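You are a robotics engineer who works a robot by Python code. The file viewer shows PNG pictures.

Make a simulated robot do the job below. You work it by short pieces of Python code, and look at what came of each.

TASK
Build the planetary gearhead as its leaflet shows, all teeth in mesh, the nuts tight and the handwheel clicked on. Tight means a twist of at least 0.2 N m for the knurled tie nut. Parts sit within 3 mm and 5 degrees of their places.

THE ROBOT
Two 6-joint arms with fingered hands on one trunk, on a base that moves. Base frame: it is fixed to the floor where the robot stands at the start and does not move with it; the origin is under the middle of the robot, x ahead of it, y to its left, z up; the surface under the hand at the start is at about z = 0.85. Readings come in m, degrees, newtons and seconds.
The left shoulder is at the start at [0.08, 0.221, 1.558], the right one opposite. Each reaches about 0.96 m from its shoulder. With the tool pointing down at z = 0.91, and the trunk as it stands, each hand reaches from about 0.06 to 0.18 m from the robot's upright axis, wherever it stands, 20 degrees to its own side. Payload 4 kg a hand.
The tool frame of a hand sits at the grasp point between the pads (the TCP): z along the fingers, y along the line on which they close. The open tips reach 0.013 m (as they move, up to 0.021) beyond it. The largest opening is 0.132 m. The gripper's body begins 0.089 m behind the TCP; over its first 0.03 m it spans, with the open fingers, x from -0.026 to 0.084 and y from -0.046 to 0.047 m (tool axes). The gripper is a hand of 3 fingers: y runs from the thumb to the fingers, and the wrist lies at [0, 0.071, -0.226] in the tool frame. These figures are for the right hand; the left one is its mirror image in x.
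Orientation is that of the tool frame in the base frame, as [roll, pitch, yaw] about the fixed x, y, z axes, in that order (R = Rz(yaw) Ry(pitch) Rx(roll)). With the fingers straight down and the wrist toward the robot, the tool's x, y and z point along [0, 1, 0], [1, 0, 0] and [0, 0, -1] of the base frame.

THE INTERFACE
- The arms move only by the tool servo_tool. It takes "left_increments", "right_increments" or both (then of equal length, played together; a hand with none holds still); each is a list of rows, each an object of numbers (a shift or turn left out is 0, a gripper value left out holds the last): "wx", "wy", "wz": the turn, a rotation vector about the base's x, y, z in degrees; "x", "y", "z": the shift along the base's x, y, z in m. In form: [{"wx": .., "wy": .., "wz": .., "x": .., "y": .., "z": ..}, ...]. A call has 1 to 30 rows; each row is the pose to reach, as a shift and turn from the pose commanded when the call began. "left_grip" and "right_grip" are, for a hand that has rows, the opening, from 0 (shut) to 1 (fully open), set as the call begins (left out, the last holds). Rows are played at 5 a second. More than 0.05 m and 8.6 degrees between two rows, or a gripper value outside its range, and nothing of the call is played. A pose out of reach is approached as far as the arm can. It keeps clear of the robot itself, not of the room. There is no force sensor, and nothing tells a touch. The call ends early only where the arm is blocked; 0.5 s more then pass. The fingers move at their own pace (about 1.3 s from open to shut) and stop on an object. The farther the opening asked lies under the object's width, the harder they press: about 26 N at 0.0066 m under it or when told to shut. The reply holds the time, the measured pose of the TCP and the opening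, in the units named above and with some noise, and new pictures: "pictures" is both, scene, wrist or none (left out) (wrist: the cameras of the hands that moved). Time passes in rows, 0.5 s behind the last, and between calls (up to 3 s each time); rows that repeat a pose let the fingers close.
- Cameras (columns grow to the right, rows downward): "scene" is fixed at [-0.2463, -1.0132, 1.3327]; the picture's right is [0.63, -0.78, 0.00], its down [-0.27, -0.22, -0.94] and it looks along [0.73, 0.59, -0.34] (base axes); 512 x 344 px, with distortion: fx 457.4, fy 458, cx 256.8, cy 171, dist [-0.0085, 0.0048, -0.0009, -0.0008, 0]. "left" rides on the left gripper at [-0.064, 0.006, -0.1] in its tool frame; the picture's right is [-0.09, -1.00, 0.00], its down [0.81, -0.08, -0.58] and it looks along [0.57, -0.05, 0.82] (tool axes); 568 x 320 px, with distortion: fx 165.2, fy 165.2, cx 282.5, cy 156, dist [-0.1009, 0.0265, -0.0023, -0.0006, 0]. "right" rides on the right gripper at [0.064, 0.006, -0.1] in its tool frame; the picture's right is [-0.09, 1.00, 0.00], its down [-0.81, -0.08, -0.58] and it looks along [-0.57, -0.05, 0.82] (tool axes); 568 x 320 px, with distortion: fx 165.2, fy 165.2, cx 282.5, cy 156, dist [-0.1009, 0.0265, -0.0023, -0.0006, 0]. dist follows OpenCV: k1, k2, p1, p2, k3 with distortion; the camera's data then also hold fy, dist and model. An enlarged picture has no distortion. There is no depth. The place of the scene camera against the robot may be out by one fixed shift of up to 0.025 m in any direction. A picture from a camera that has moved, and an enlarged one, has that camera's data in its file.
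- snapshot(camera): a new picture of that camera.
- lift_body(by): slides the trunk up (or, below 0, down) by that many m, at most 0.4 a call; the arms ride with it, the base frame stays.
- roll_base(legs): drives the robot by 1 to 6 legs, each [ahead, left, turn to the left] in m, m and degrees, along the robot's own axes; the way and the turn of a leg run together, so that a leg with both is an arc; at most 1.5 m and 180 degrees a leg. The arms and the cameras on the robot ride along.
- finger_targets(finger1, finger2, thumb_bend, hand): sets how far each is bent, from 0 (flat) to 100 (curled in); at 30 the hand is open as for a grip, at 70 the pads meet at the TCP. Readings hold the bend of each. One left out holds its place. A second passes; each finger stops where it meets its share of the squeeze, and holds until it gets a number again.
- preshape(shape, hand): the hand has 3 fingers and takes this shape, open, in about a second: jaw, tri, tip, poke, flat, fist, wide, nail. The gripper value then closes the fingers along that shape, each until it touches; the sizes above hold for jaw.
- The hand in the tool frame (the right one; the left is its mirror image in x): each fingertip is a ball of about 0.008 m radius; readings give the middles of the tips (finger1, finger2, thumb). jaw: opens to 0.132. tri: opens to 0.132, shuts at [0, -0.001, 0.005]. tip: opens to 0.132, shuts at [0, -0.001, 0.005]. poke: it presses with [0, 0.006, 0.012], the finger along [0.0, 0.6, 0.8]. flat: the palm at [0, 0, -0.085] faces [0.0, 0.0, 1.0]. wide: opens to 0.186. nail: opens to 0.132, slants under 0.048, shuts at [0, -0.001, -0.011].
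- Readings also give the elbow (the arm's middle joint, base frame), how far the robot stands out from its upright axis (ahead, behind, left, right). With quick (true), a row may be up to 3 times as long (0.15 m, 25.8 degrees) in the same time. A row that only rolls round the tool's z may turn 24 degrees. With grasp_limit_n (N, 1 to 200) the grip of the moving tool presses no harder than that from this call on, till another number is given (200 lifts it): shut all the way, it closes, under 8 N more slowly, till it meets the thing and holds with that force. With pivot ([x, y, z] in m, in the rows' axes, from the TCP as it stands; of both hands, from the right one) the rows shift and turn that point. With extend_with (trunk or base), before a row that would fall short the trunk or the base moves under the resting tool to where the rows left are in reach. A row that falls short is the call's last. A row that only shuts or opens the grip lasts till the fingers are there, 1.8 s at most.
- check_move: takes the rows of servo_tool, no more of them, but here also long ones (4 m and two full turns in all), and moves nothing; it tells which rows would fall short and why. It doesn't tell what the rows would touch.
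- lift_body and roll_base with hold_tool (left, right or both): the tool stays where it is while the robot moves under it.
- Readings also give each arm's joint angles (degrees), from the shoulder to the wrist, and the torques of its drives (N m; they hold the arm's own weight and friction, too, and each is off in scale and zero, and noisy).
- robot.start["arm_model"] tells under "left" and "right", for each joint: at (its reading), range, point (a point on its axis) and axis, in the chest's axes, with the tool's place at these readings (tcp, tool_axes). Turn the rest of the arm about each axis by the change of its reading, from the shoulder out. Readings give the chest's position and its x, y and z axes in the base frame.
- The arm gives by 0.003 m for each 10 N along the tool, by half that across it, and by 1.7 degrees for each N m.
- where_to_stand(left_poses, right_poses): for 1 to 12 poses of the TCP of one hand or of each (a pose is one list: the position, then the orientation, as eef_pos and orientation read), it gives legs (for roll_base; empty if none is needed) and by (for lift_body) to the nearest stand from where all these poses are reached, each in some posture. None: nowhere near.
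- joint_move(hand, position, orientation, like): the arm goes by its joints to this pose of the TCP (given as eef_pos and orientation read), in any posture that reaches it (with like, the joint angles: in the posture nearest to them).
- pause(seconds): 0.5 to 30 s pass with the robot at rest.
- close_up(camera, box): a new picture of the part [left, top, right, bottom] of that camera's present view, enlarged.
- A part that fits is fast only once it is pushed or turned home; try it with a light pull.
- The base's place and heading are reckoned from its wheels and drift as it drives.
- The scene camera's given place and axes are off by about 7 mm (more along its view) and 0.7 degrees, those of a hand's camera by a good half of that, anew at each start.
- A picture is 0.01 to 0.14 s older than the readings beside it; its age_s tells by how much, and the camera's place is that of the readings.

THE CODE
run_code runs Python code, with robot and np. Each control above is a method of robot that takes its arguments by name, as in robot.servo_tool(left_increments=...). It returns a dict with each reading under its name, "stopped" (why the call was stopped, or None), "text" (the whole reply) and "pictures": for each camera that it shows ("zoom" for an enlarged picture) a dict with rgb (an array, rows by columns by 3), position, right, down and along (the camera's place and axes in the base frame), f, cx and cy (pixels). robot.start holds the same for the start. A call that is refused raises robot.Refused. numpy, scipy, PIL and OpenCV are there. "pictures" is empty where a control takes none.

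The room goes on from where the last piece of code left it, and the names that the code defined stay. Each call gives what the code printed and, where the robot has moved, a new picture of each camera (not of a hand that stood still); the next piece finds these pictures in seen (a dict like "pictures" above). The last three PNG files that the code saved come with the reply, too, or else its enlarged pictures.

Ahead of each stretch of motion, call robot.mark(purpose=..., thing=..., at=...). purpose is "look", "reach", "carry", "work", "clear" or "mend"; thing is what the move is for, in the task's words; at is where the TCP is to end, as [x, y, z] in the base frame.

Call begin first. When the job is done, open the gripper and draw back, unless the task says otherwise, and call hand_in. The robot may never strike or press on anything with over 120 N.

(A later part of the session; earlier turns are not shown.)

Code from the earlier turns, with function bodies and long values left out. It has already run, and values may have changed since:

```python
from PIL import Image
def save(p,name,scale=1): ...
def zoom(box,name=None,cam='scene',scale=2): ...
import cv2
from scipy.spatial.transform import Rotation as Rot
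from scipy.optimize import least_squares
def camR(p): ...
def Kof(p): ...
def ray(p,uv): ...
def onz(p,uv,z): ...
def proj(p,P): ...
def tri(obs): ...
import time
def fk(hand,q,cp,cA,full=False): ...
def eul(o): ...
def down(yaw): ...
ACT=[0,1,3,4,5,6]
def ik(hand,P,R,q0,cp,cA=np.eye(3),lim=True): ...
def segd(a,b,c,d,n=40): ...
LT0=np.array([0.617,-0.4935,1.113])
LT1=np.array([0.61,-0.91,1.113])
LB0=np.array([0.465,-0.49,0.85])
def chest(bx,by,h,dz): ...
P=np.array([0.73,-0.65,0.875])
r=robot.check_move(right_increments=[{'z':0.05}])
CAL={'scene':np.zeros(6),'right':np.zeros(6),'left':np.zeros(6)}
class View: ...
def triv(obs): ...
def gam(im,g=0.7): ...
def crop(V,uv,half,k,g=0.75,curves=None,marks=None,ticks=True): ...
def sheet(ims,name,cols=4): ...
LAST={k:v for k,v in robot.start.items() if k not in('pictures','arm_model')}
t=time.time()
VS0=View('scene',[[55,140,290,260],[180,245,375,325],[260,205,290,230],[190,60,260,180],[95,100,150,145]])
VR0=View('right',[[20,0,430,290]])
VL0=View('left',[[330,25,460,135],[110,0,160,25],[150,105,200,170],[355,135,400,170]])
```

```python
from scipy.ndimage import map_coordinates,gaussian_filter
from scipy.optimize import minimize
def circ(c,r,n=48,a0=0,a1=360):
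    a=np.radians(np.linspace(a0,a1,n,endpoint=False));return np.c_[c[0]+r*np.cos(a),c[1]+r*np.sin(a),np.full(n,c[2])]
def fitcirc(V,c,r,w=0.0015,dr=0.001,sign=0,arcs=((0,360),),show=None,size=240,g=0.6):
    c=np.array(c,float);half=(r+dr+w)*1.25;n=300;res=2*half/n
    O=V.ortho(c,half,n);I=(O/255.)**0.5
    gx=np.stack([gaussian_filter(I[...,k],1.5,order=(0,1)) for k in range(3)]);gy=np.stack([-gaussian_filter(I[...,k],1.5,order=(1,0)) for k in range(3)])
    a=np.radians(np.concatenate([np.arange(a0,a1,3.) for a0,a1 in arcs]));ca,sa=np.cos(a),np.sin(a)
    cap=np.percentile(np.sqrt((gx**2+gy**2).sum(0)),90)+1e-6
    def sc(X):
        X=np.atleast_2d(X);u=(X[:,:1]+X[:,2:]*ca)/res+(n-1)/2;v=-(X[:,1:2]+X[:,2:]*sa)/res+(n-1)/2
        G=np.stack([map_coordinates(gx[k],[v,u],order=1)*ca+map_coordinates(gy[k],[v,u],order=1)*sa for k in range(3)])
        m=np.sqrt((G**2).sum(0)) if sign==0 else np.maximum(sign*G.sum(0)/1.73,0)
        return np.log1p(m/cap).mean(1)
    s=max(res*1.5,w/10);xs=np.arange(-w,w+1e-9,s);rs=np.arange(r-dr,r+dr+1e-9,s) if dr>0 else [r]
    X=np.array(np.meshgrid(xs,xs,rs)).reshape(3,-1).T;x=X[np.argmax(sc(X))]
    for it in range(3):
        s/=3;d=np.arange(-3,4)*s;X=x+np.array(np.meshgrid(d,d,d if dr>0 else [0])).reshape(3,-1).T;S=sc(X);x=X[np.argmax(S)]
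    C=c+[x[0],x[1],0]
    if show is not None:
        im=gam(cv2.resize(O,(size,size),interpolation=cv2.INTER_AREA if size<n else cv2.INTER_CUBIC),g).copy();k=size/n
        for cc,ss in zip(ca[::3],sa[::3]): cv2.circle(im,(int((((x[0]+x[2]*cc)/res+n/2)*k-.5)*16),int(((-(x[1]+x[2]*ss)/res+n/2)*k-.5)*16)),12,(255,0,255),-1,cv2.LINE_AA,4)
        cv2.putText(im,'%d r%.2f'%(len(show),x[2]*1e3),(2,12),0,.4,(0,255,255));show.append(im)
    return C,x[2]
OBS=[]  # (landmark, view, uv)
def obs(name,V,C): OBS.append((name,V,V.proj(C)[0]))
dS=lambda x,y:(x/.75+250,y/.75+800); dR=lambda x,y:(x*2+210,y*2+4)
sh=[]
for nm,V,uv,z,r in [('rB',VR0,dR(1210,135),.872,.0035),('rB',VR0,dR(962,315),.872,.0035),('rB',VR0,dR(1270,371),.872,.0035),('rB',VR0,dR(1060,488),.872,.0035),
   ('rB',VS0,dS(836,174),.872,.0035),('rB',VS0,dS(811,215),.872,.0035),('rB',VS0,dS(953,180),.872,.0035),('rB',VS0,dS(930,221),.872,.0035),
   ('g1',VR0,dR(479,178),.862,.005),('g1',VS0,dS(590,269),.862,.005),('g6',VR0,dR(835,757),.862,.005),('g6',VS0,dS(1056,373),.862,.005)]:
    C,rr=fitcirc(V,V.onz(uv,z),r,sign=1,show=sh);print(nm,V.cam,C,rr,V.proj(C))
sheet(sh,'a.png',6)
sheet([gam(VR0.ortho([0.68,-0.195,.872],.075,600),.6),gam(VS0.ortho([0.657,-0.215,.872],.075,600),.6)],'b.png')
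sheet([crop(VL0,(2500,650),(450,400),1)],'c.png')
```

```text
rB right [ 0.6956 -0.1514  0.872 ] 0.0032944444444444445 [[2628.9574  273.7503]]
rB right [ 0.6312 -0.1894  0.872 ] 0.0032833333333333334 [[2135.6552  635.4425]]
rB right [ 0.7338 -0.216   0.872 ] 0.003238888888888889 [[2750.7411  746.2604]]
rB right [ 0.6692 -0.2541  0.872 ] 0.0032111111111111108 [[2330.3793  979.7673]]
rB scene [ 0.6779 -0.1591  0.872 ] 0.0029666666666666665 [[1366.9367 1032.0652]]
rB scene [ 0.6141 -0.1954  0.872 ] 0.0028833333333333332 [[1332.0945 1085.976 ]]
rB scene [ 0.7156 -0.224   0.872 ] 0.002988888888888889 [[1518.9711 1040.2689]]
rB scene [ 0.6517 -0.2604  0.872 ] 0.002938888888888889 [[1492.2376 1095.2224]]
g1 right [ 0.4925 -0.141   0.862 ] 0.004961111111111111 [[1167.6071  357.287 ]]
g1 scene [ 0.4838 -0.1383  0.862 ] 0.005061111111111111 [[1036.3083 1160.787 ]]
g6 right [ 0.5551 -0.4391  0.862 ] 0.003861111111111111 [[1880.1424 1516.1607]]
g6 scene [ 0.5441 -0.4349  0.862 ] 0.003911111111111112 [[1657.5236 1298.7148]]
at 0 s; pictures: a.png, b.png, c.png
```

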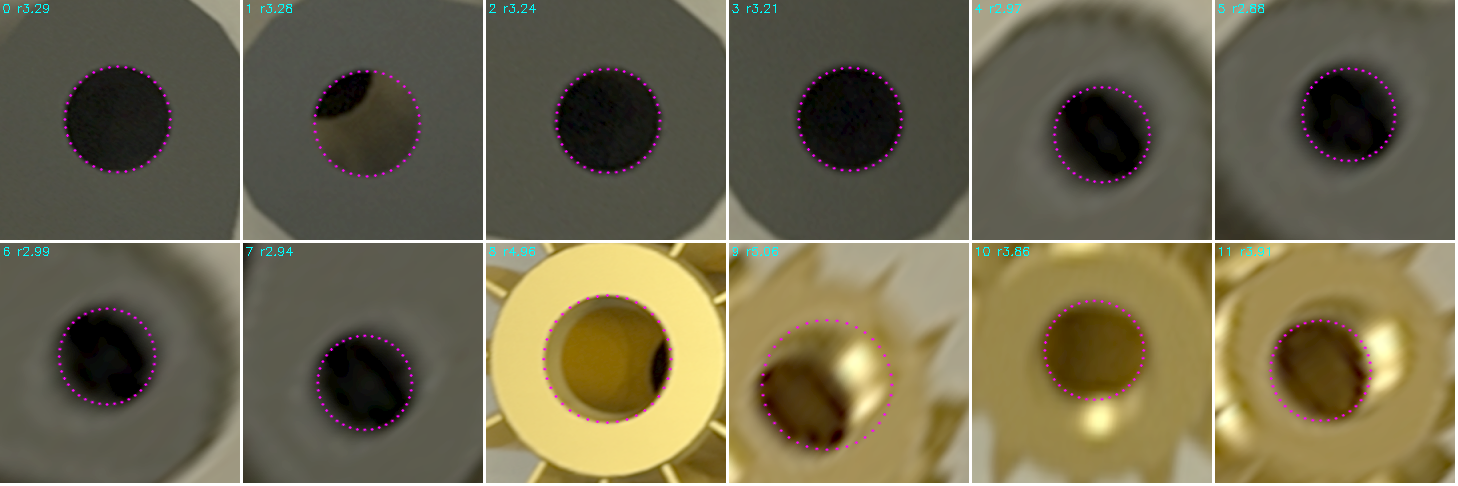

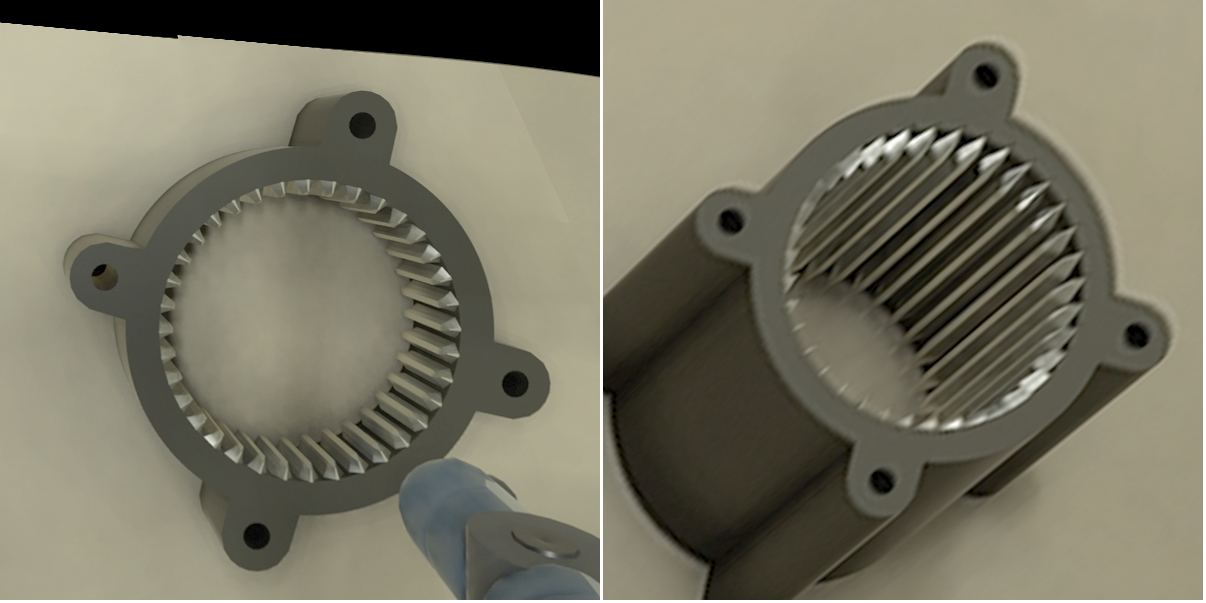

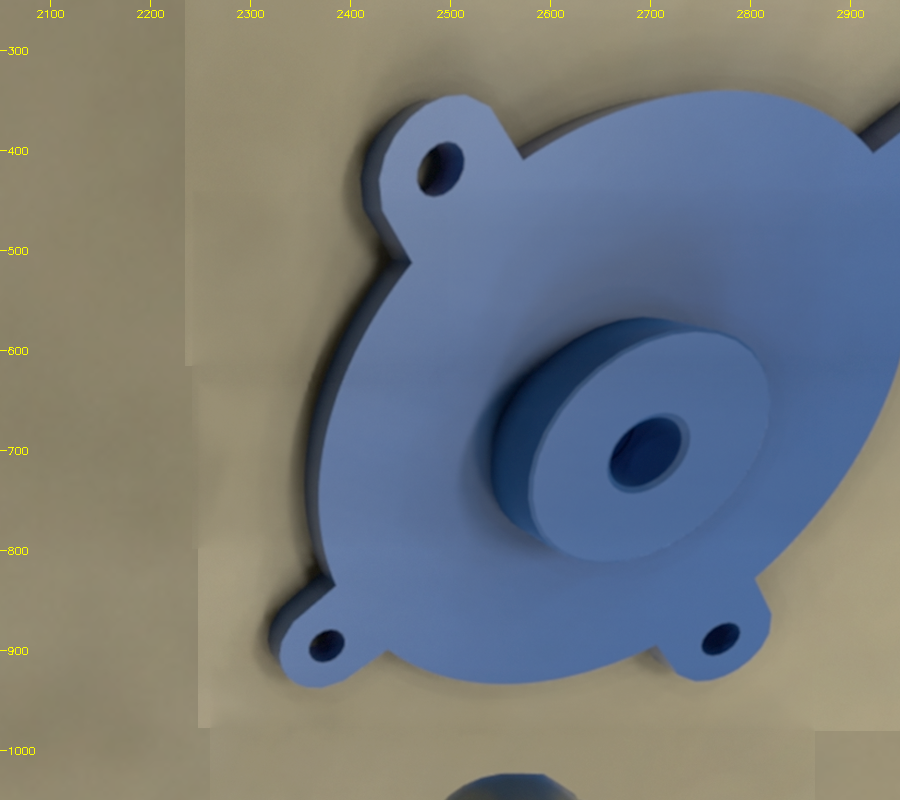

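```python
ims=[crop(VR0,dR(*u),40,3) for u in [(224,496),(545,479),(267,523),(521,510),(72,790),(313,781),(265,893),(666,724),(741,794),(453,890)]]
sheet(ims,'a.png',5)
ims=[crop(VS0,dS(*u),25,4.8) for u in [(453,430),(674,537),(885,434),(487,418),(848,428),(545,241),(666,201),(768,236),(648,282),(1051,474)]]
sheet(ims,'b.png',5)
sheet([crop(VS0,dS(885,690),(320,220),2.3)],'c.png')
```

```text
at 0 s; pictures: a.png, b.png, c.png
```

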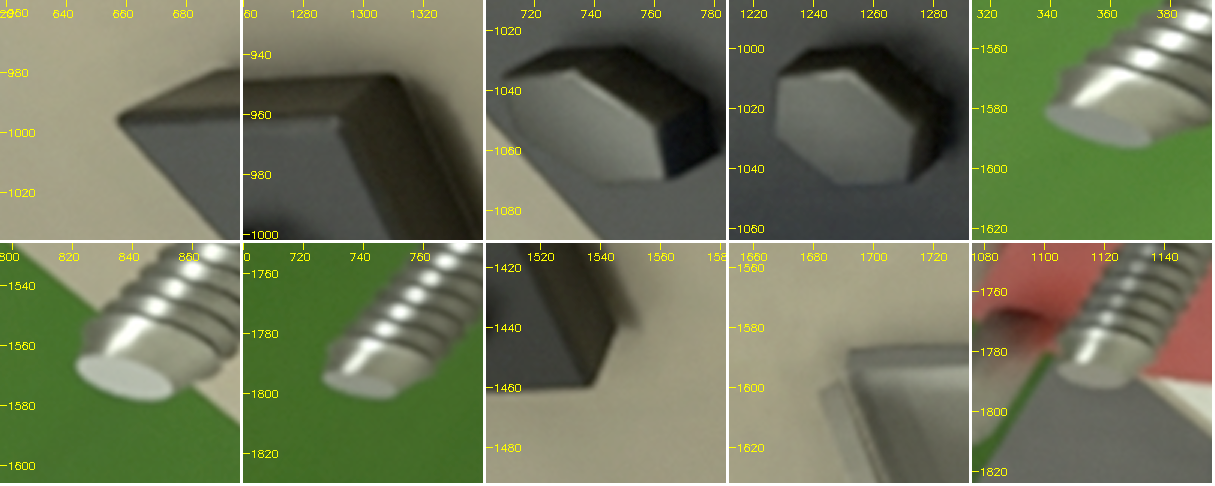

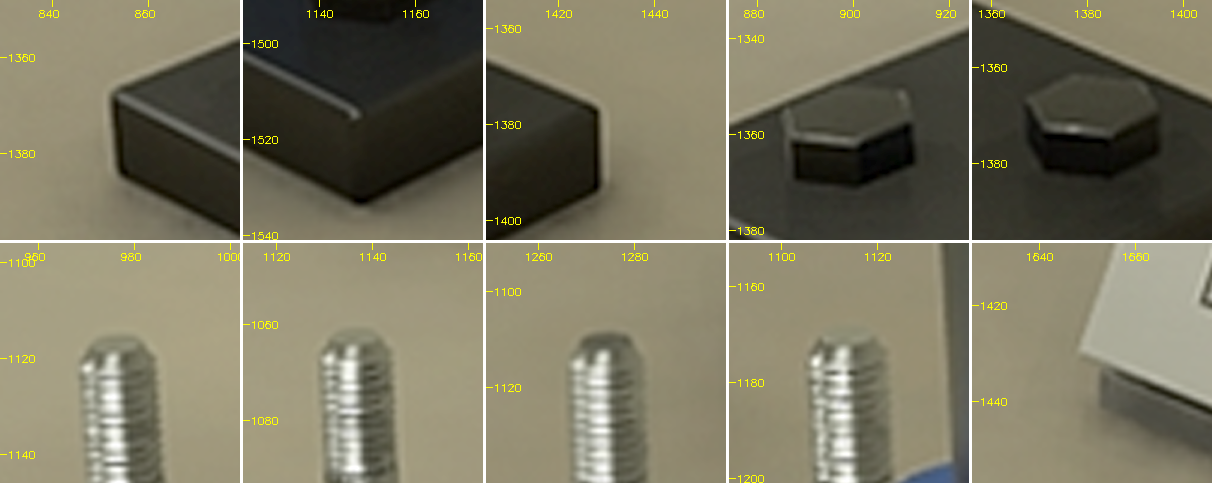

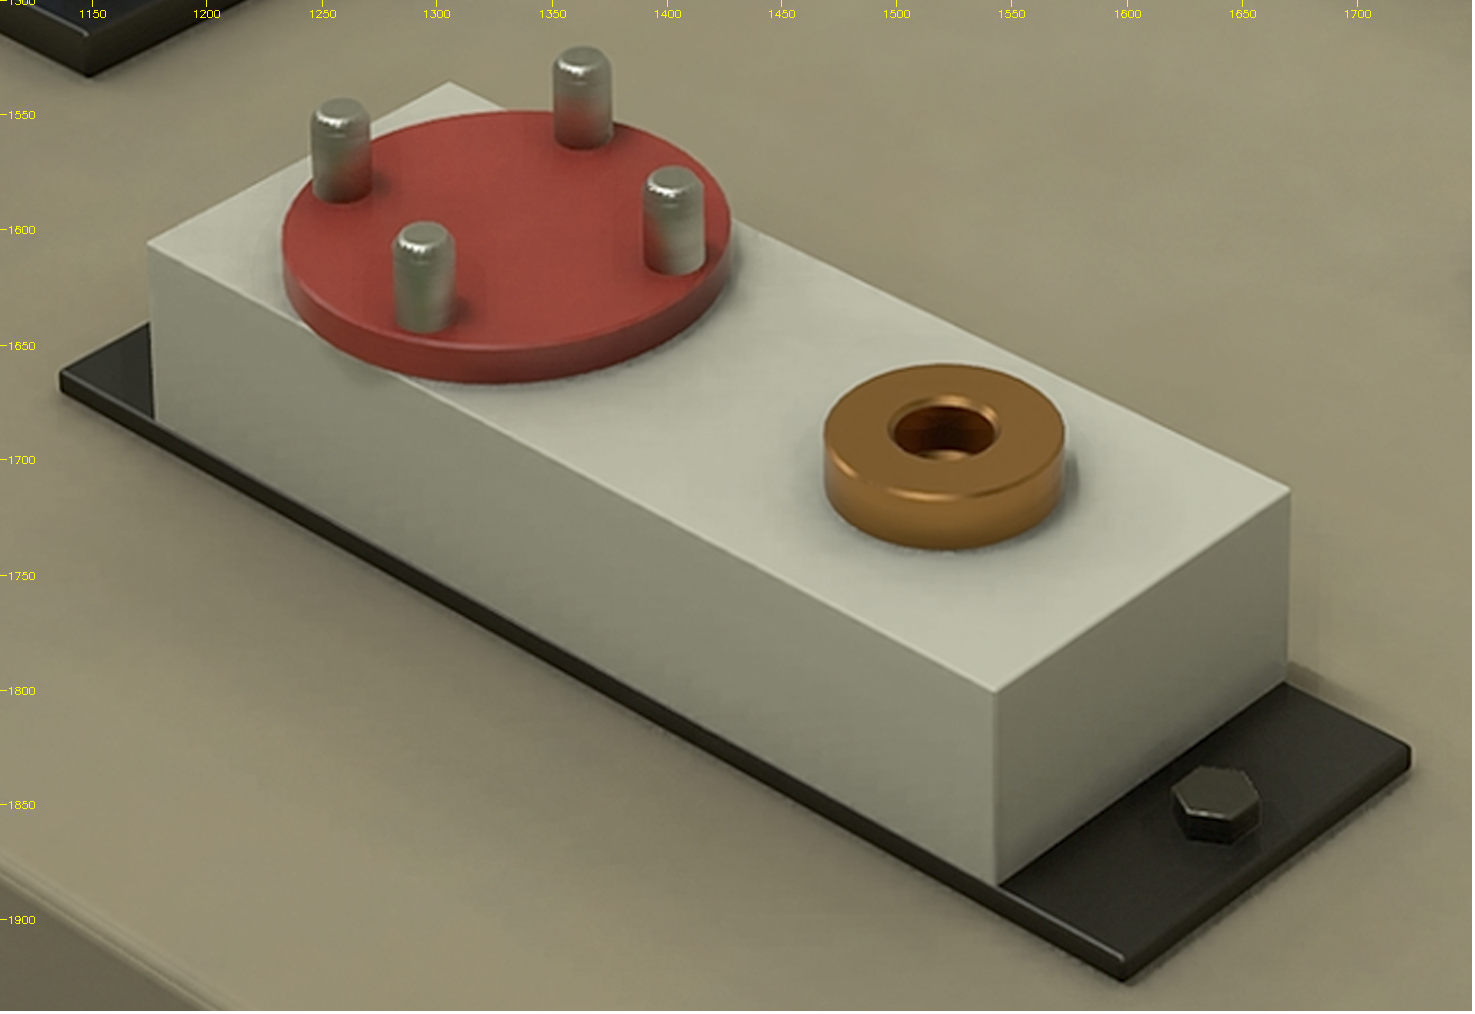

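```python
def picks(V,centers,half,k,cols,pts):
    out={};w=int(2*half*k)+3
    for nm,(x,y) in pts.items():
        i=int(y//w)*cols+int(x//w);c=centers[i]
        out[nm]=np.array([round(c[0]-half)+(x%w)/k,round(c[1]-half)+(y%w)/k])
    return out
OBS=[]
cR=[dR(*u) for u in [(224,496),(545,479),(267,523),(521,510),(72,790),(313,781),(265,893),(666,724),(741,794),(453,890)]]
for nm,uv in picks(VR0,cR,40,3,5,{'pc_mp':(117,121),'pc_pp':(340,118),'bolt_mp':(586,127),'bolt_pp':(845,128),'rod_mp':(1099,127),'rod_pp':(124,377),'rod_mm':(359,385),'pc_pm':(592,387),'rod_pm':(1093,375)}).items(): OBS.append((nm,VR0,uv))
cS=[dS(*u) for u in [(453,430),(674,537),(885,434),(487,418),(848,428),(545,241),(666,201),(768,236),(648,282),(1051,474)]]
for nm,uv in picks(VS0,cS,25,4.8,5,{'pc_mp':(111,95),'pc_mm':(359,118),'pc_pm':(600,108),'bolt_mp':(848,115),'bolt_pm':(1092,104),'rod_mp':(117,345),'rod_pp':(354,336),'rod_pm':(606,341),'rod_mm':(846,337)}).items(): OBS.append((nm,VS0,uv))
for i,(a,b) in enumerate(zip([(2628.96,273.75),(2135.66,635.44),(2750.74,746.26),(2330.38,979.77)],[(1366.9,1032.07),(1332.1,1085.98),(1518.97,1040.27),(1492.24,1095.22)])):
    OBS+= [('rB_%d'%i,VR0,np.array(a)),('rB_%d'%i,VS0,np.array(b))]
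OBS+=[('g_1',VR0,np.array([1167.6,357.3])),('g_1',VS0,np.array([1036.3,1160.8]))]
ZG={'pc':.856,'bolt':.86,'rod':.96,'rB':.872,'g':.862,'rA':.872,'cv':.856,'blk':.885,'pin':.9,'nut':.862}
LM={};FIX=[]   # FIX: (view, function->point, uv, sigma)
def BA(verbose=True,sp=0.0004,sr=0.1):
    names=sorted({o[0] for o in OBS});views=[]
    for o in OBS+[(0,f[0]) for f in FIX]:
        if o[1].cam!='scene' and o[1] not in views: views.append(o[1])
    grp=lambda n:n.split('_')[0];groups=sorted({grp(n) for n in names})
    for n in names:
        if n not in LM: o=[o for o in OBS if o[0]==n][0];LM[n]=o[1].onz(o[2],ZG[grp(n)])
    cams=['scene','right','left']
    x0=np.r_[np.concatenate([CAL[c] for c in cams]),np.concatenate([v.d for v in views]),np.concatenate([LM[n][:2] for n in names]),[ZG[g] for g in groups]]
    def un(x):
        C={c:x[6*i:6*i+6] for i,c in enumerate(cams)};k=18;D={id(v):x[k+6*i:k+6*i+6] for i,v in enumerate(views)};k+=6*len(views)
        Z=dict(zip(groups,x[k+2*len(names):]));L={n:np.r_[x[k+2*i:k+2*i+2],Z[grp(n)]] for i,n in enumerate(names)};return C,D,L,Z
    byv={}
    for o in OBS: byv.setdefault(id(o[1]),[]).append(o)
    def f(x,det=False):
        C,D,L,Z=un(x);r=[];de=[]
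        for os_ in byv.values():
            V=os_[0][1];e=V.proj(np.array([L[o[0]] for o in os_]),C[V.cam],D.get(id(V),np.zeros(6)))-np.array([o[2] for o in os_])
            r.append(e.ravel()/(0.6 if V.cam=='scene' else 1.0));de+=[(o[0],V.cam,views.index(V) if V in views else -1,ee) for o,ee in zip(os_,e)]
        for V,P,uv,sg,own in FIX:
            if own: e=V.proj(P,C[V.cam],np.zeros(6))[0]-uv
            else: e=V.proj(P,C[V.cam],D.get(id(V),np.zeros(6)))[0]-uv
            r.append(e/sg);de.append(('fix',V.cam,-1,e))
        if det: return de
        r.append(C['scene']/np.r_[[np.radians(.6)]*3,[.014]*3])
        for c in cams[1:]: r.append(C[c]/np.r_[[np.radians(.3)]*3,[.003]*3])
        for v in views: r.append(D[id(v)]/np.r_[[np.radians(sr)]*3,[sp]*3])
        r.append(np.array([(Z[g]-ZG[g])/.05 for g in groups]))
        for g,o in (('rod',['pp','mp','mm','pm']),('rB',['0','1','3','2']),('rA',list('0123')),('cv',list('0123')),('pin',list('0123'))):
            if all(g+'_'+k in L for k in o):
                p=np.array([complex(*L[g+'_'+k][:2]) for k in o]);c=p.mean();m=((p-c)/1j**np.arange(4)).mean();e=p-c-m*1j**np.arange(4);r.append(np.r_[e.real,e.imag]/3e-5)
        return np.concatenate(r)
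    s=least_squares(f,x0,x_scale=1e-3,loss='soft_l1',f_scale=2.)
    C,D,L,Z=un(s.x);CAL.update({c:C[c].copy() for c in cams});LM.update(L);ZG.update(Z)
    for v in views: v.d=D[id(v)].copy()
    if verbose:
        sd=np.sqrt(np.diag(np.linalg.pinv(s.jac.T@s.jac)))
        for i,c in enumerate(cams): print(c,np.degrees(C[c][:3]).round(2),(C[c][3:]*1e3).round(1),'sd',np.degrees(sd[6*i:6*i+3]).round(2),(sd[6*i+3:6*i+6]*1e3).round(1))
        for v in views: print(' view',v.cam,np.degrees(v.d[:3]).round(2),(v.d[3:]*1e3).round(2))
        de=f(s.x,True);print('rms',np.sqrt(np.mean([d[3]**2 for d in de])).round(2),'big:',[(d[0],d[1],d[2],d[3].round(1).tolist()) for d in de if np.abs(d[3]).max()>2])
        print({g:round(float(z),4) for g,z in Z.items()})
BA()
for n in sorted(LM): print(n,LM[n])
def tool(rd,hand='right'): return np.array(rd[hand+'_eef_pos']),eul(rd[hand+'_orientation'])
def tips(rd,hand='right'): p,R=tool(rd,hand);return p+np.array(rd[hand+'_fingertips'])@R.T
def ball(V,P,r=.008,n=36):
    R,t=V.pose();v=P-t;v/=np.linalg.norm(v);a=np.cross(v,[0.1,0.2,1]);a/=np.linalg.norm(a);b=np.cross(v,a);th=np.linspace(0,2*np.pi,n,endpoint=False)[:,None]
    return P+r*(np.cos(th)*a+np.sin(th)*b)
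T=tips(LAST)
sheet([crop(VR0,VR0.proj(P)[0],130,1.5,curves=[ball(VR0,P)]) for P in T]+[crop(VS0,VS0.proj(P)[0],60,3.25,curves=[ball(VS0,P)]) for P in T],'a.png',3)
```

```text
scene [ 0.48 -0.21 -0.08] [11.2  6.8  2. ] sd [0.1  0.25 0.11] [ 6.4  4.  13.9]
right [ 0.23 -0.16  0.08] [-0.3 -0.1 -0.5] sd [0.12 0.18 0.22] [3.  3.  2.9]
left [-0. -0.  0.] [-0.  0.  0.] sd [0.3 0.3 0.3] [3. 3. 3.]
 view right [ 0.02  0.01 -0.02] [-0.01  0.01  0.01]
rms 0.16 big: []
{'bolt': 0.8613, 'g': 0.8629, 'pc': 0.857, 'rB': 0.8693, 'rod': 0.9614}
bolt_mp [ 0.3329 -0.2444  0.8613]
bolt_pm [ 0.4408 -0.3922  0.8613]
bolt_pp [ 0.4463 -0.2488  0.8613]
g_1 [ 0.4923 -0.1395  0.8629]
pc_mm [ 0.3146 -0.4001  0.857 ]
pc_mp [ 0.3206 -0.2318  0.857 ]
pc_pm [ 0.4528 -0.4053  0.857 ]
pc_pp [ 0.4591 -0.2367  0.857 ]
rB_0 [ 0.6968 -0.1504  0.8693]
rB_1 [ 0.631  -0.1888  0.8693]
rB_2 [ 0.7351 -0.2162  0.8693]
rB_3 [ 0.6694 -0.2545  0.8693]
rod_mm [ 0.3474 -0.355   0.9614]
rod_mp [ 0.3502 -0.279   0.9614]
rod_pm [ 0.4235 -0.3578  0.9614]
rod_pp [ 0.4263 -0.2818  0.9614]
at 0 s; pictures: a.png
```

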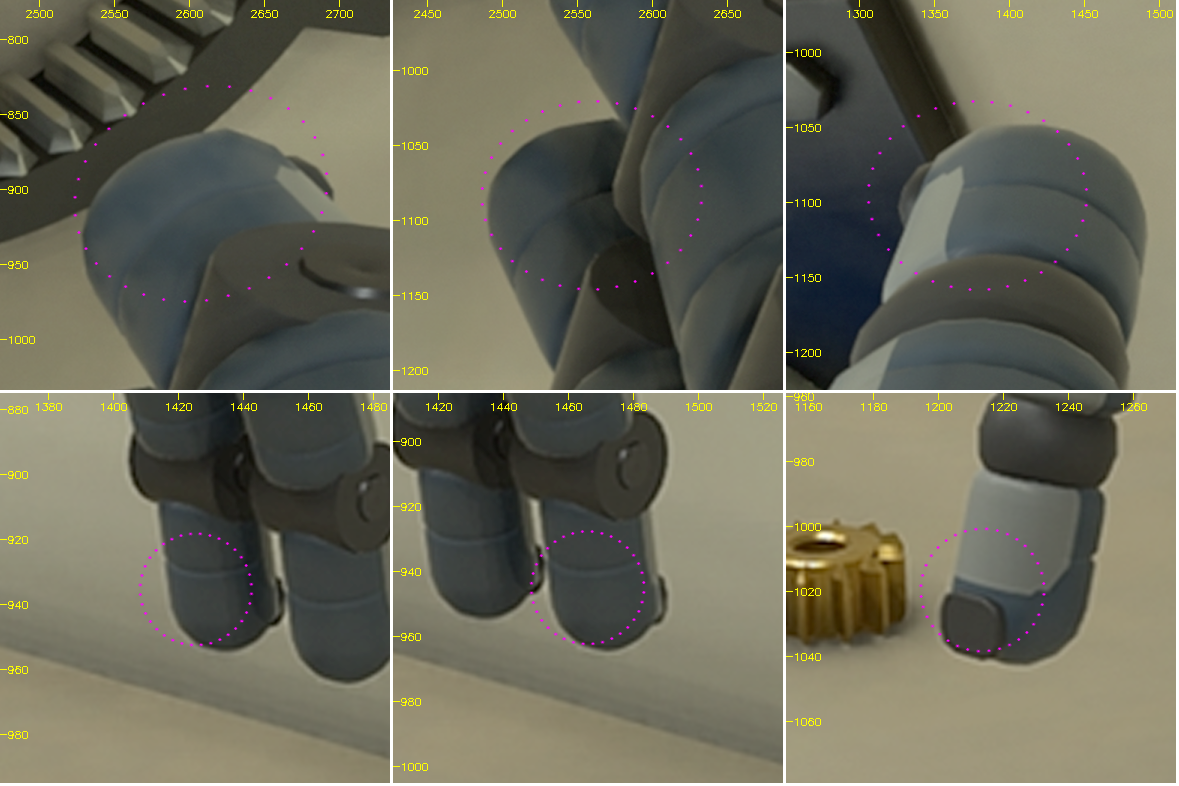

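```python
c0=np.array(dS(885,690));o0=np.round(c0-[320,220]);dC=lambda x,y:o0+np.array([x,y])/2.3
def height(V,uvb,uvt,zb):
    B=V.onz(uvb,zb);o,v=V.ray(uvt);t=((B-o)[:2]@v[:2])/(v[:2]@v[:2]);return B,(o+t*v)[2]
ZT=0.851
print('plate',height(VS0,(1148.5,1533.5),[o[2] for o in OBS if o[0]=='pc_mm'][0],ZT))
B,z1=height(VS0,dC(1125,982),dC(1125,960),ZT);print(B,z1)
B,z2=height(VS0,dC(997,886),dC(996,692),z1);print(B,z2)
for u in [(996,692),(1290,489),(449,82),(147,242)]: print(VS0.onz(dC(*u),z2))
sh=[]
Cb,rb=fitcirc(VS0,VS0.onz(dC(945,465),z2),.016,w=.003,dr=.002,arcs=[(150,310)],show=sh);print('bush bottom',Cb,rb)
Ct,rt=fitcirc(VS0,VS0.onz(dC(945,430),z2+.009),.016,w=.002,dr=.002,show=sh);print('bush top',Ct,rt,height(VS0,VS0.proj(Cb)[0],VS0.proj(Ct)[0],z2))
Cb,rb=fitcirc(VS0,VS0.onz(dC(507,263),z2),.031,w=.003,dr=.002,arcs=[(150,310)],show=sh);print('red bottom',Cb,rb)
Ct,rt=fitcirc(VS0,VS0.onz(dC(507,230),z2+.005),.031,w=.002,dr=.002,show=sh);print('red top',Ct,rt,height(VS0,VS0.proj(Cb)[0],VS0.proj(Ct)[0],z2))
for b,t in [((343,186),(341,109)),((583,134),(582,57)),((675,258),(674,177)),((425,316),(423,233))]:
    B,z=height(VS0,dC(*b),dC(*t),Ct[2]);d=B-Ct;print('pin',B,z,np.hypot(*d[:2]),np.degrees(np.arctan2(d[1],d[0])))
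HC=np.mean([LM['rod_'+k] for k in ['mm','mp','pm','pp']],0);print(HC)
sheet(sh,'a.png')
sheet([crop(VS0,(1135,1300),(220,170),3)],'b.png')
```

```text
plate (array([ 0.3134, -0.4011,  0.851 ]), np.float64(0.857884254033612))
[ 0.2464 -0.6476  0.851 ] 0.8540843271566796
[ 0.2476 -0.6274  0.8541] 0.8812587116256111
[ 0.2475 -0.6273  0.8813]
[ 0.3029 -0.6291  0.8813]
[ 0.3087 -0.4802  0.8813]
[ 0.2535 -0.4781  0.8813]
bush bottom [ 0.277  -0.5951  0.8813] 0.014588888888888889
bush top [ 0.2751 -0.5966  0.8903] 0.014842592592592593 (array([ 0.277 , -0.5951,  0.8813]), np.float64(0.8886437283370587))
red bottom [ 0.2802 -0.5182  0.8813] 0.029216666666666665
red top [ 0.2804 -0.5179  0.8863] 0.029421296296296296 (array([ 0.2802, -0.5182,  0.8813]), np.float64(0.8864936610825935))
pin [ 0.274  -0.4942  0.8863] 0.8978727095336094 0.02447182395813255 105.06102124978283
pin [ 0.304  -0.5098  0.8863] 0.8980139914008973 0.0249200348993153 18.769730835295164
pin [ 0.2886 -0.5402  0.8863] 0.8982875486597572 0.02381619513067188 -69.91400582195804
pin [ 0.258  -0.5247  0.8863] 0.8984258620565047 0.02338820906084455 -162.98697852273702
[ 0.3868 -0.3184  0.9614]
at 0 s; pictures: a.png, b.png
```

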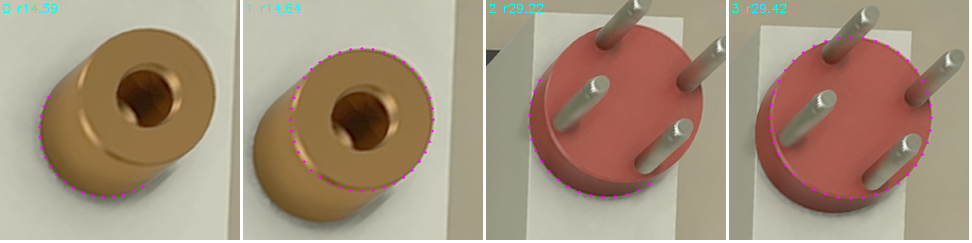

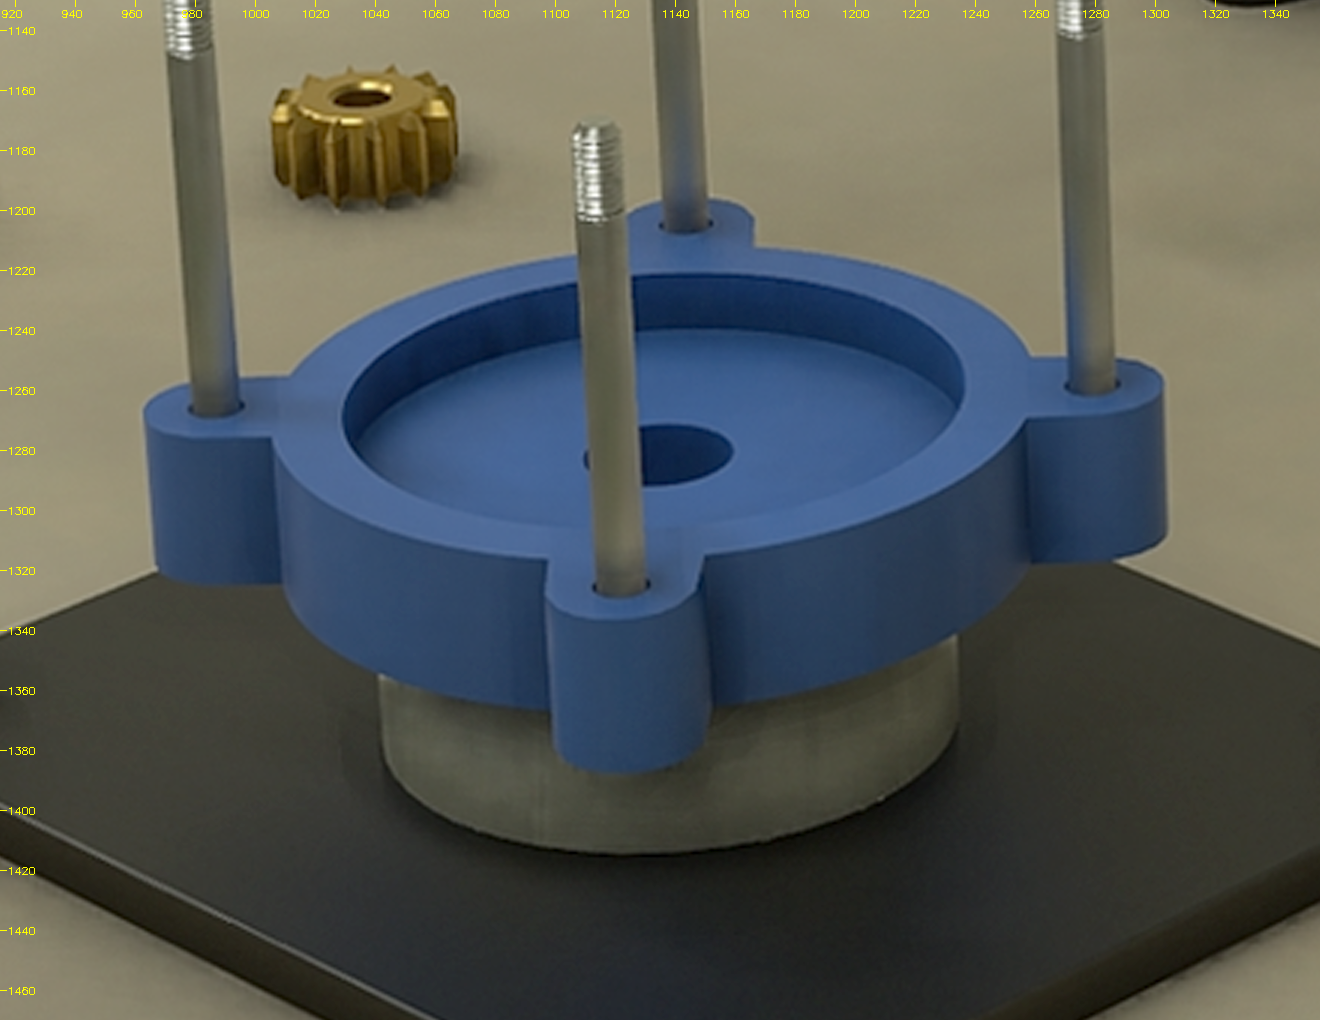

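```python
from scipy.interpolate import PchipInterpolator
from scipy.spatial.transform import Slerp
CMD={'right':[np.array([0.6003,-0.2213,0.9418]),down(90)],'left':[np.array([0.6,0.221,0.9418]),down(90)]}
LOG=[]
def yawof(R): return np.degrees(np.arctan2(R[1,0],R[0,0]))%360
def mkpath(way,hand='right',step=0.035,rstep=8.0,ease=True,n=None):
    P=[CMD[hand][0]]+[np.array(w[0],float) for w in way];Rs=[CMD[hand][1]]
    for w in way: Rs.append(Rs[-1] if w[1] is None else down(w[1]) if np.isscalar(w[1]) else w[1])
    L=[max(np.linalg.norm(P[i+1]-P[i])/(way[i][2] if len(way[i])>2 else step),np.degrees(Rot.from_matrix(Rs[i+1]@Rs[i].T).magnitude())/rstep,1e-3) for i in range(len(way))]
    s=np.r_[0,np.cumsum(L)];fp=PchipInterpolator(s,np.array(P)) if len(P)>2 else (lambda t:P[0]+np.outer(t/s[-1],P[1]-P[0]));fr=Slerp(s,Rot.from_matrix(Rs))
    N=n or max(1,int(np.ceil(s[-1]))+(1 if ease and s[-1]>3 else 0))
    while True:
        w=np.ones(N)
        if ease and N>3: w[0]=.6;w[-1]=.45
        t=np.minimum(np.cumsum(w)/w.sum()*s[-1],s[-1]);pp=fp(t);rr=fr(t).as_matrix()
        dp=np.linalg.norm(np.diff(np.vstack([P[0],pp]),axis=0),axis=1).max();RR=np.concatenate([[Rs[0]],rr]);da=max(np.degrees(Rot.from_matrix(RR[i+1]@RR[i].T).magnitude()) for i in range(N))
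        if dp<0.049 and da<8.5: return list(zip(pp,rr))
        N+=1
def torows(path,hand='right'):
    p0,R0_=CMD[hand];rows=[]
    for p,R in path:
        w=np.degrees(Rot.from_matrix(R@R0_.T).as_rotvec());d=p-p0
        rows.append(dict(x=float(d[0]),y=float(d[1]),z=float(d[2]),wx=float(w[0]),wy=float(w[1]),wz=float(w[2])))
    return rows
def note(r,hand='right',quiet=False):
    global LAST
    LAST={k:v for k,v in r.items() if k!='pictures'};p,R=tool(r,hand)
    e=(p-CMD[hand][0])*1e3;er=np.degrees(Rot.from_matrix(R@CMD[hand][1].T).as_rotvec());LOG.append((hand,CMD[hand][0].copy(),CMD[hand][1].copy(),LAST))
    if not quiet: print('t%.1f'%r['time'],'pos',p,'yaw %.1f'%yawof(R),'err mm',e.round(1),'deg',er.round(1),'open',r[hand+'_opening'],'q',np.array(r[hand+'_joint angles'])[ACT].round(0),'tq',np.array(r[hand+'_joint torques'])[ACT].round(1),'chest',r['chest position'][2],r['stopped'] or '')
def play(path,hand='right',opening=None,force=None,check=True,quiet=False,**kw):
    for i in range(0,len(path),30):
        seg=path[i:i+30];a={hand+'_increments':torows(seg,hand)}
        if check:
            c=robot.check_move(**a)
            if 'fall short' in c['text']: raise RuntimeError(c['text'])
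        if opening is not None and i==0: a[hand+'_grip']=float(np.clip(opening/0.132,0,1))
        if force is not None: a['grasp_limit_n']=force
        r=robot.servo_tool(**a,**kw);CMD[hand]=[seg[-1][0].copy(),seg[-1][1].copy()];note(r,hand,quiet)
        if r['stopped']: print(r['text']);raise RuntimeError('stopped: '+str(r['stopped']))
    return r
def go(way,hand='right',opening=None,force=None,step=0.035,n=None,hold=0,**kw):
    path=mkpath(way,hand,step,n=n);return play(path+[path[-1]]*hold,hand,opening,force,**kw)
def chk(way,hand='right'):
    path=mkpath(way,hand);print(len(path),robot.check_move(**{hand+'_increments':torows(path[:30],hand)})['text'][:400])
cp=np.array(LAST['chest position'])
for P in [(0.28,-0.518,0.89),(0.28,-0.518,0.93),(0.277,-0.595,0.895),(0.387,-0.318,0.91),(0.387,-0.318,1.0)]:
    print(P,[(y,ik('right',np.array(P),down(y),[30,-10,0,100,-35,-100,-90],cp,lim=False)[0][[5,6]].round(0).tolist()) for y in (88,100,110,120,135,150,180,210,240)])
chk([((0.56,-0.24,0.975),115),((0.48,-0.28,1.01),150),((0.37,-0.38,1.01),180),((0.29,-0.55,0.97),180),((0.277,-0.595,0.92),180)])
```

```text
(0.28, -0.518, 0.89) [(88, [-111.0, -50.0]), (100, [-106.0, -60.0]), (110, [-101.0, -68.0]), (120, [-95.0, -75.0]), (135, [-86.0, -87.0]), (150, [-76.0, -99.0]), (180, [-57.0, -128.0]), (210, [-45.0, -174.0]), (240, [-52.0, -222.0])]
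(0.28, -0.518, 0.93) [(88, [-117.0, -54.0]), (100, [-112.0, -64.0]), (110, [-106.0, -72.0]), (120, [-101.0, -80.0]), (135, [-91.0, -91.0]), (150, [-82.0, -103.0]), (180, [-62.0, -132.0]), (210, [-51.0, -174.0]), (240, [-58.0, -219.0])]
(0.277, -0.595, 0.895) [(88, [-106.0, -55.0]), (100, [-101.0, -65.0]), (110, [-96.0, -73.0]), (120, [-90.0, -81.0]), (135, [-81.0, -93.0]), (150, [-71.0, -106.0]), (180, [-53.0, -138.0]), (210, [-46.0, -184.0]), (240, [-56.0, -228.0])]
(0.387, -0.318, 0.91) [(88, [-127.0, -16.0]), (100, [-124.0, -28.0]), (110, [-122.0, -37.0]), (120, [-118.0, -46.0]), (135, [-112.0, -59.0]), (150, [-104.0, -70.0]), (180, [-85.0, -93.0]), (210, [-65.0, -119.0]), (240, [-49.0, -159.0])]
(0.387, -0.318, 1.0) [(88, [-141.0, -20.0]), (100, [-139.0, -35.0]), (110, [-135.0, -46.0]), (120, [-131.0, -55.0]), (135, [-124.0, -69.0]), (150, [-116.0, -80.0]), (180, [-97.0, -102.0]), (210, [-77.0, -128.0]), (240, [-63.0, -163.0])]
21 right hand would fall short: row 1, 2, 3, 4, 5, 6, 7, 8, 9, 10, 11, 12, 13, 14, 15, 16, 17, 18, 19, 20, 21 (row 1: joint 5 at its end (1 is at the shoulder); short by 0.01 m and 4.0 degrees; another posture of the arm reaches the last pose; with extend_with the robot looks for a place from which the rows are in reach)
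right fingertips at the last pose, as now bent (base frame): [[0.263, -0.521, 0.
at 0 s; pictures: scene
```

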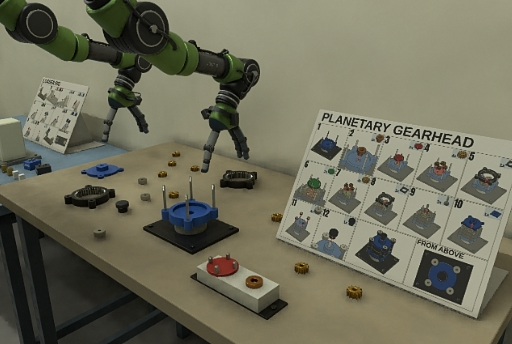

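```python
def tilt(v,R): return Rot.from_rotvec(np.radians(v)).as_matrix()@R
def sim(path,hand='right',pr=True):
    q=np.array(LAST[hand+'_joint angles']);Q=[]
    for p,R in path: q,e=ik(hand,p+[0,0,0.004],R,q,LAST['chest position'],LAST['chest axes'],lim=False);Q.append(np.r_[q[ACT],e])
    Q=np.array(Q)
    if pr: print('n',len(Q),'min',Q.min(0).round(0),'max',Q.max(0).round(1))
    return Q
W=[((0.56,-0.235,0.975),tilt([0,-16,0],down(118))),((0.47,-0.27,1.01),tilt([0,-10,0],down(150))),((0.36,-0.38,1.01),180),((0.285,-0.55,0.97),180),((0.277,-0.595,0.925),180)]
print(sim(mkpath(W))[:,4].round(0));chk(W)
```

```text
n 21 min [  -3.  -14.   45.  -40. -120. -141.    0.] max [ 57.1  35.3 118.9  -3.  -58.8  -3.8   0. ]
[-118. -120. -120. -118. -118. -118. -118. -116. -113. -109. -104.  -98.  -92.  -87.  -83.  -78.  -74.  -70.  -66.  -61.  -59.]
21 right hand would fall short: row 1, 2, 3, 4, 5, 6, 7, 8, 9, 10, 11, 12, 13, 14, 15, 16, 17, 18, 19, 20, 21 (row 1: joint 5 at its end (1 is at the shoulder); short by 0.006 m and 4.0 degrees; another posture of the arm reaches the last pose; with extend_with the robot looks for a place from which the rows are in reach)
right fingertips at the last pose, as now bent (base frame): [[0.263, -0.521, 0
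at 0 s; pictures: scene
```

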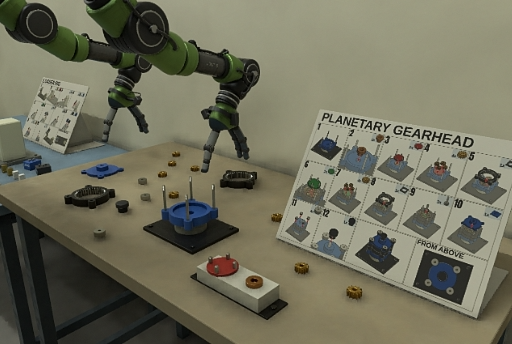

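```python
W=[((0.615,-0.235,0.952),tilt([0,-7,0],down(103))),((0.58,-0.26,0.975),tilt([0,-10,0],down(130))),((0.48,-0.29,1.005),tilt([0,-6,0],down(160))),((0.36,-0.38,1.01),180),((0.285,-0.55,0.97),180),((0.277,-0.595,0.925),180)]
print(sim(mkpath(W))[:,4].round(0));chk(W)
```

```text
n 22 min [  -1.  -14.   39.  -40. -116. -141.    0.] max [ 57.1  38.6 119.   -3.  -58.8  -4.3   0. ]
[-115. -115. -115. -116. -116. -115. -114. -113. -111. -108. -105. -101.  -96.  -91.  -87.  -82.  -78.  -74.  -70.  -66.  -61.  -59.]
22 every row is in reach
right fingertips at the last pose, as now bent (base frame): [[0.263, -0.521, 0.922], [0.287, -0.521, 0.922], [0.275, -0.67, 0.923]]
at 0 s; pictures: scene
```

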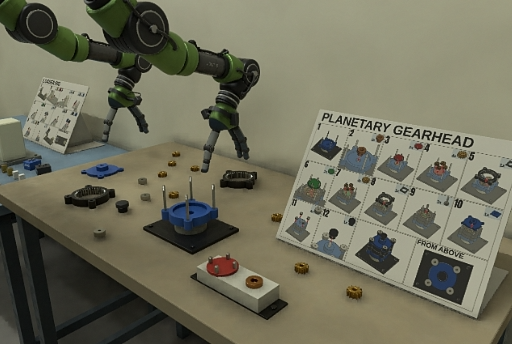

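```python
robot.mark(purpose='reach',thing='bush',at=[0.277,-0.595,0.895])
go([((0.615,-0.235,0.952),tilt([0,-7,0],down(103))),((0.58,-0.26,0.975),tilt([0,-10,0],down(130))),((0.52,-0.28,0.995),tilt([0,-8,0],down(148)))])
VR1=View('right',[[0,0,568,290]])
sheet([crop(VR1,(VR1.cx,VR1.cy-50),(1950,1050),0.38)],'a.png')
```

```text
t3.2 pos [ 0.5191 -0.279   0.9965] yaw 147.6 err mm [-0.9  1.   1.5] deg [ 0.2 -0.1 -0.1] open 0.1321 q [  -0.    9.   93.  -36. -113.  -66.] tq [ 0.2  9.6  9.4 -0.4 -0.7 -0.2] chest 1.5576
at 3 s; pictures: scene, right, a.png
```

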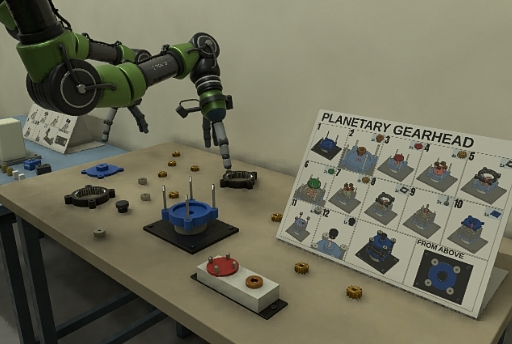

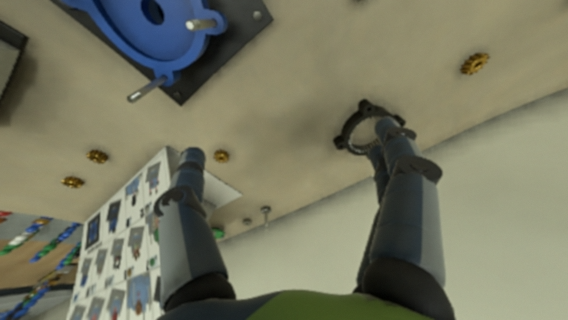

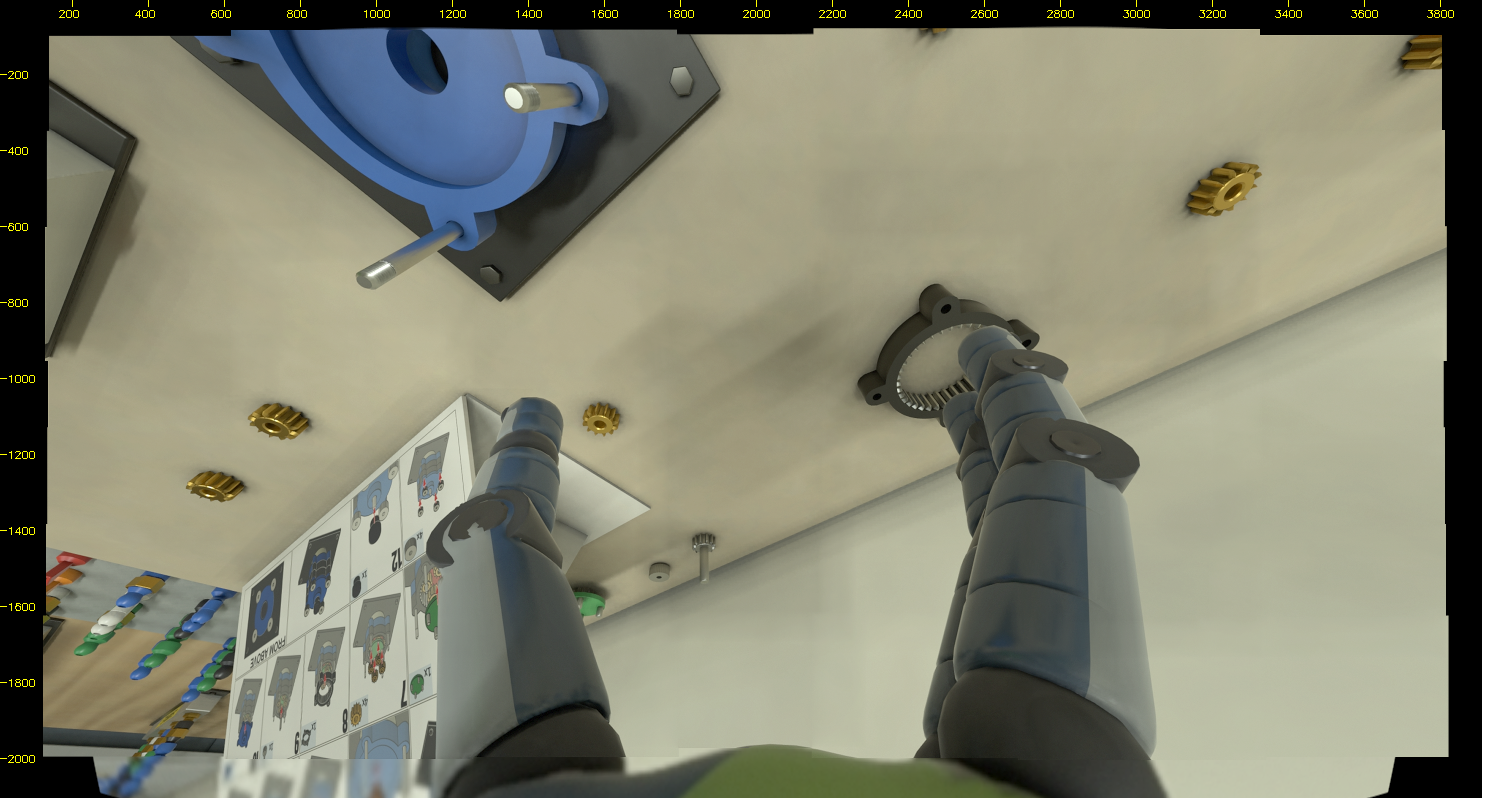

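```python
go([((0.45,-0.31,1.008),tilt([0,-4,0],down(165))),((0.355,-0.385,1.005),180)])
VR2=View('right',[[0,0,568,290]])
VS2=View('scene',pts=[CMD['right'][0]+[0,0,0.02]],rad=0.09)
sheet([crop(VR2,(VR2.cx,VR2.cy-50),(1950,1050),0.38)],'a.png')
```

```text
t5.3 pos [ 0.3514 -0.384   1.0085] yaw 180.1 err mm [-3.6  1.   3.5] deg [-0.2 -0.   0.1] open 0.1321 q [  19.  -14.  119.  -38.  -89. -114.] tq [ 0.2  4.1 10.4 -0.6 -0.2 -0.3] chest 1.5575
at 5 s; pictures: scene, right, a.png
```

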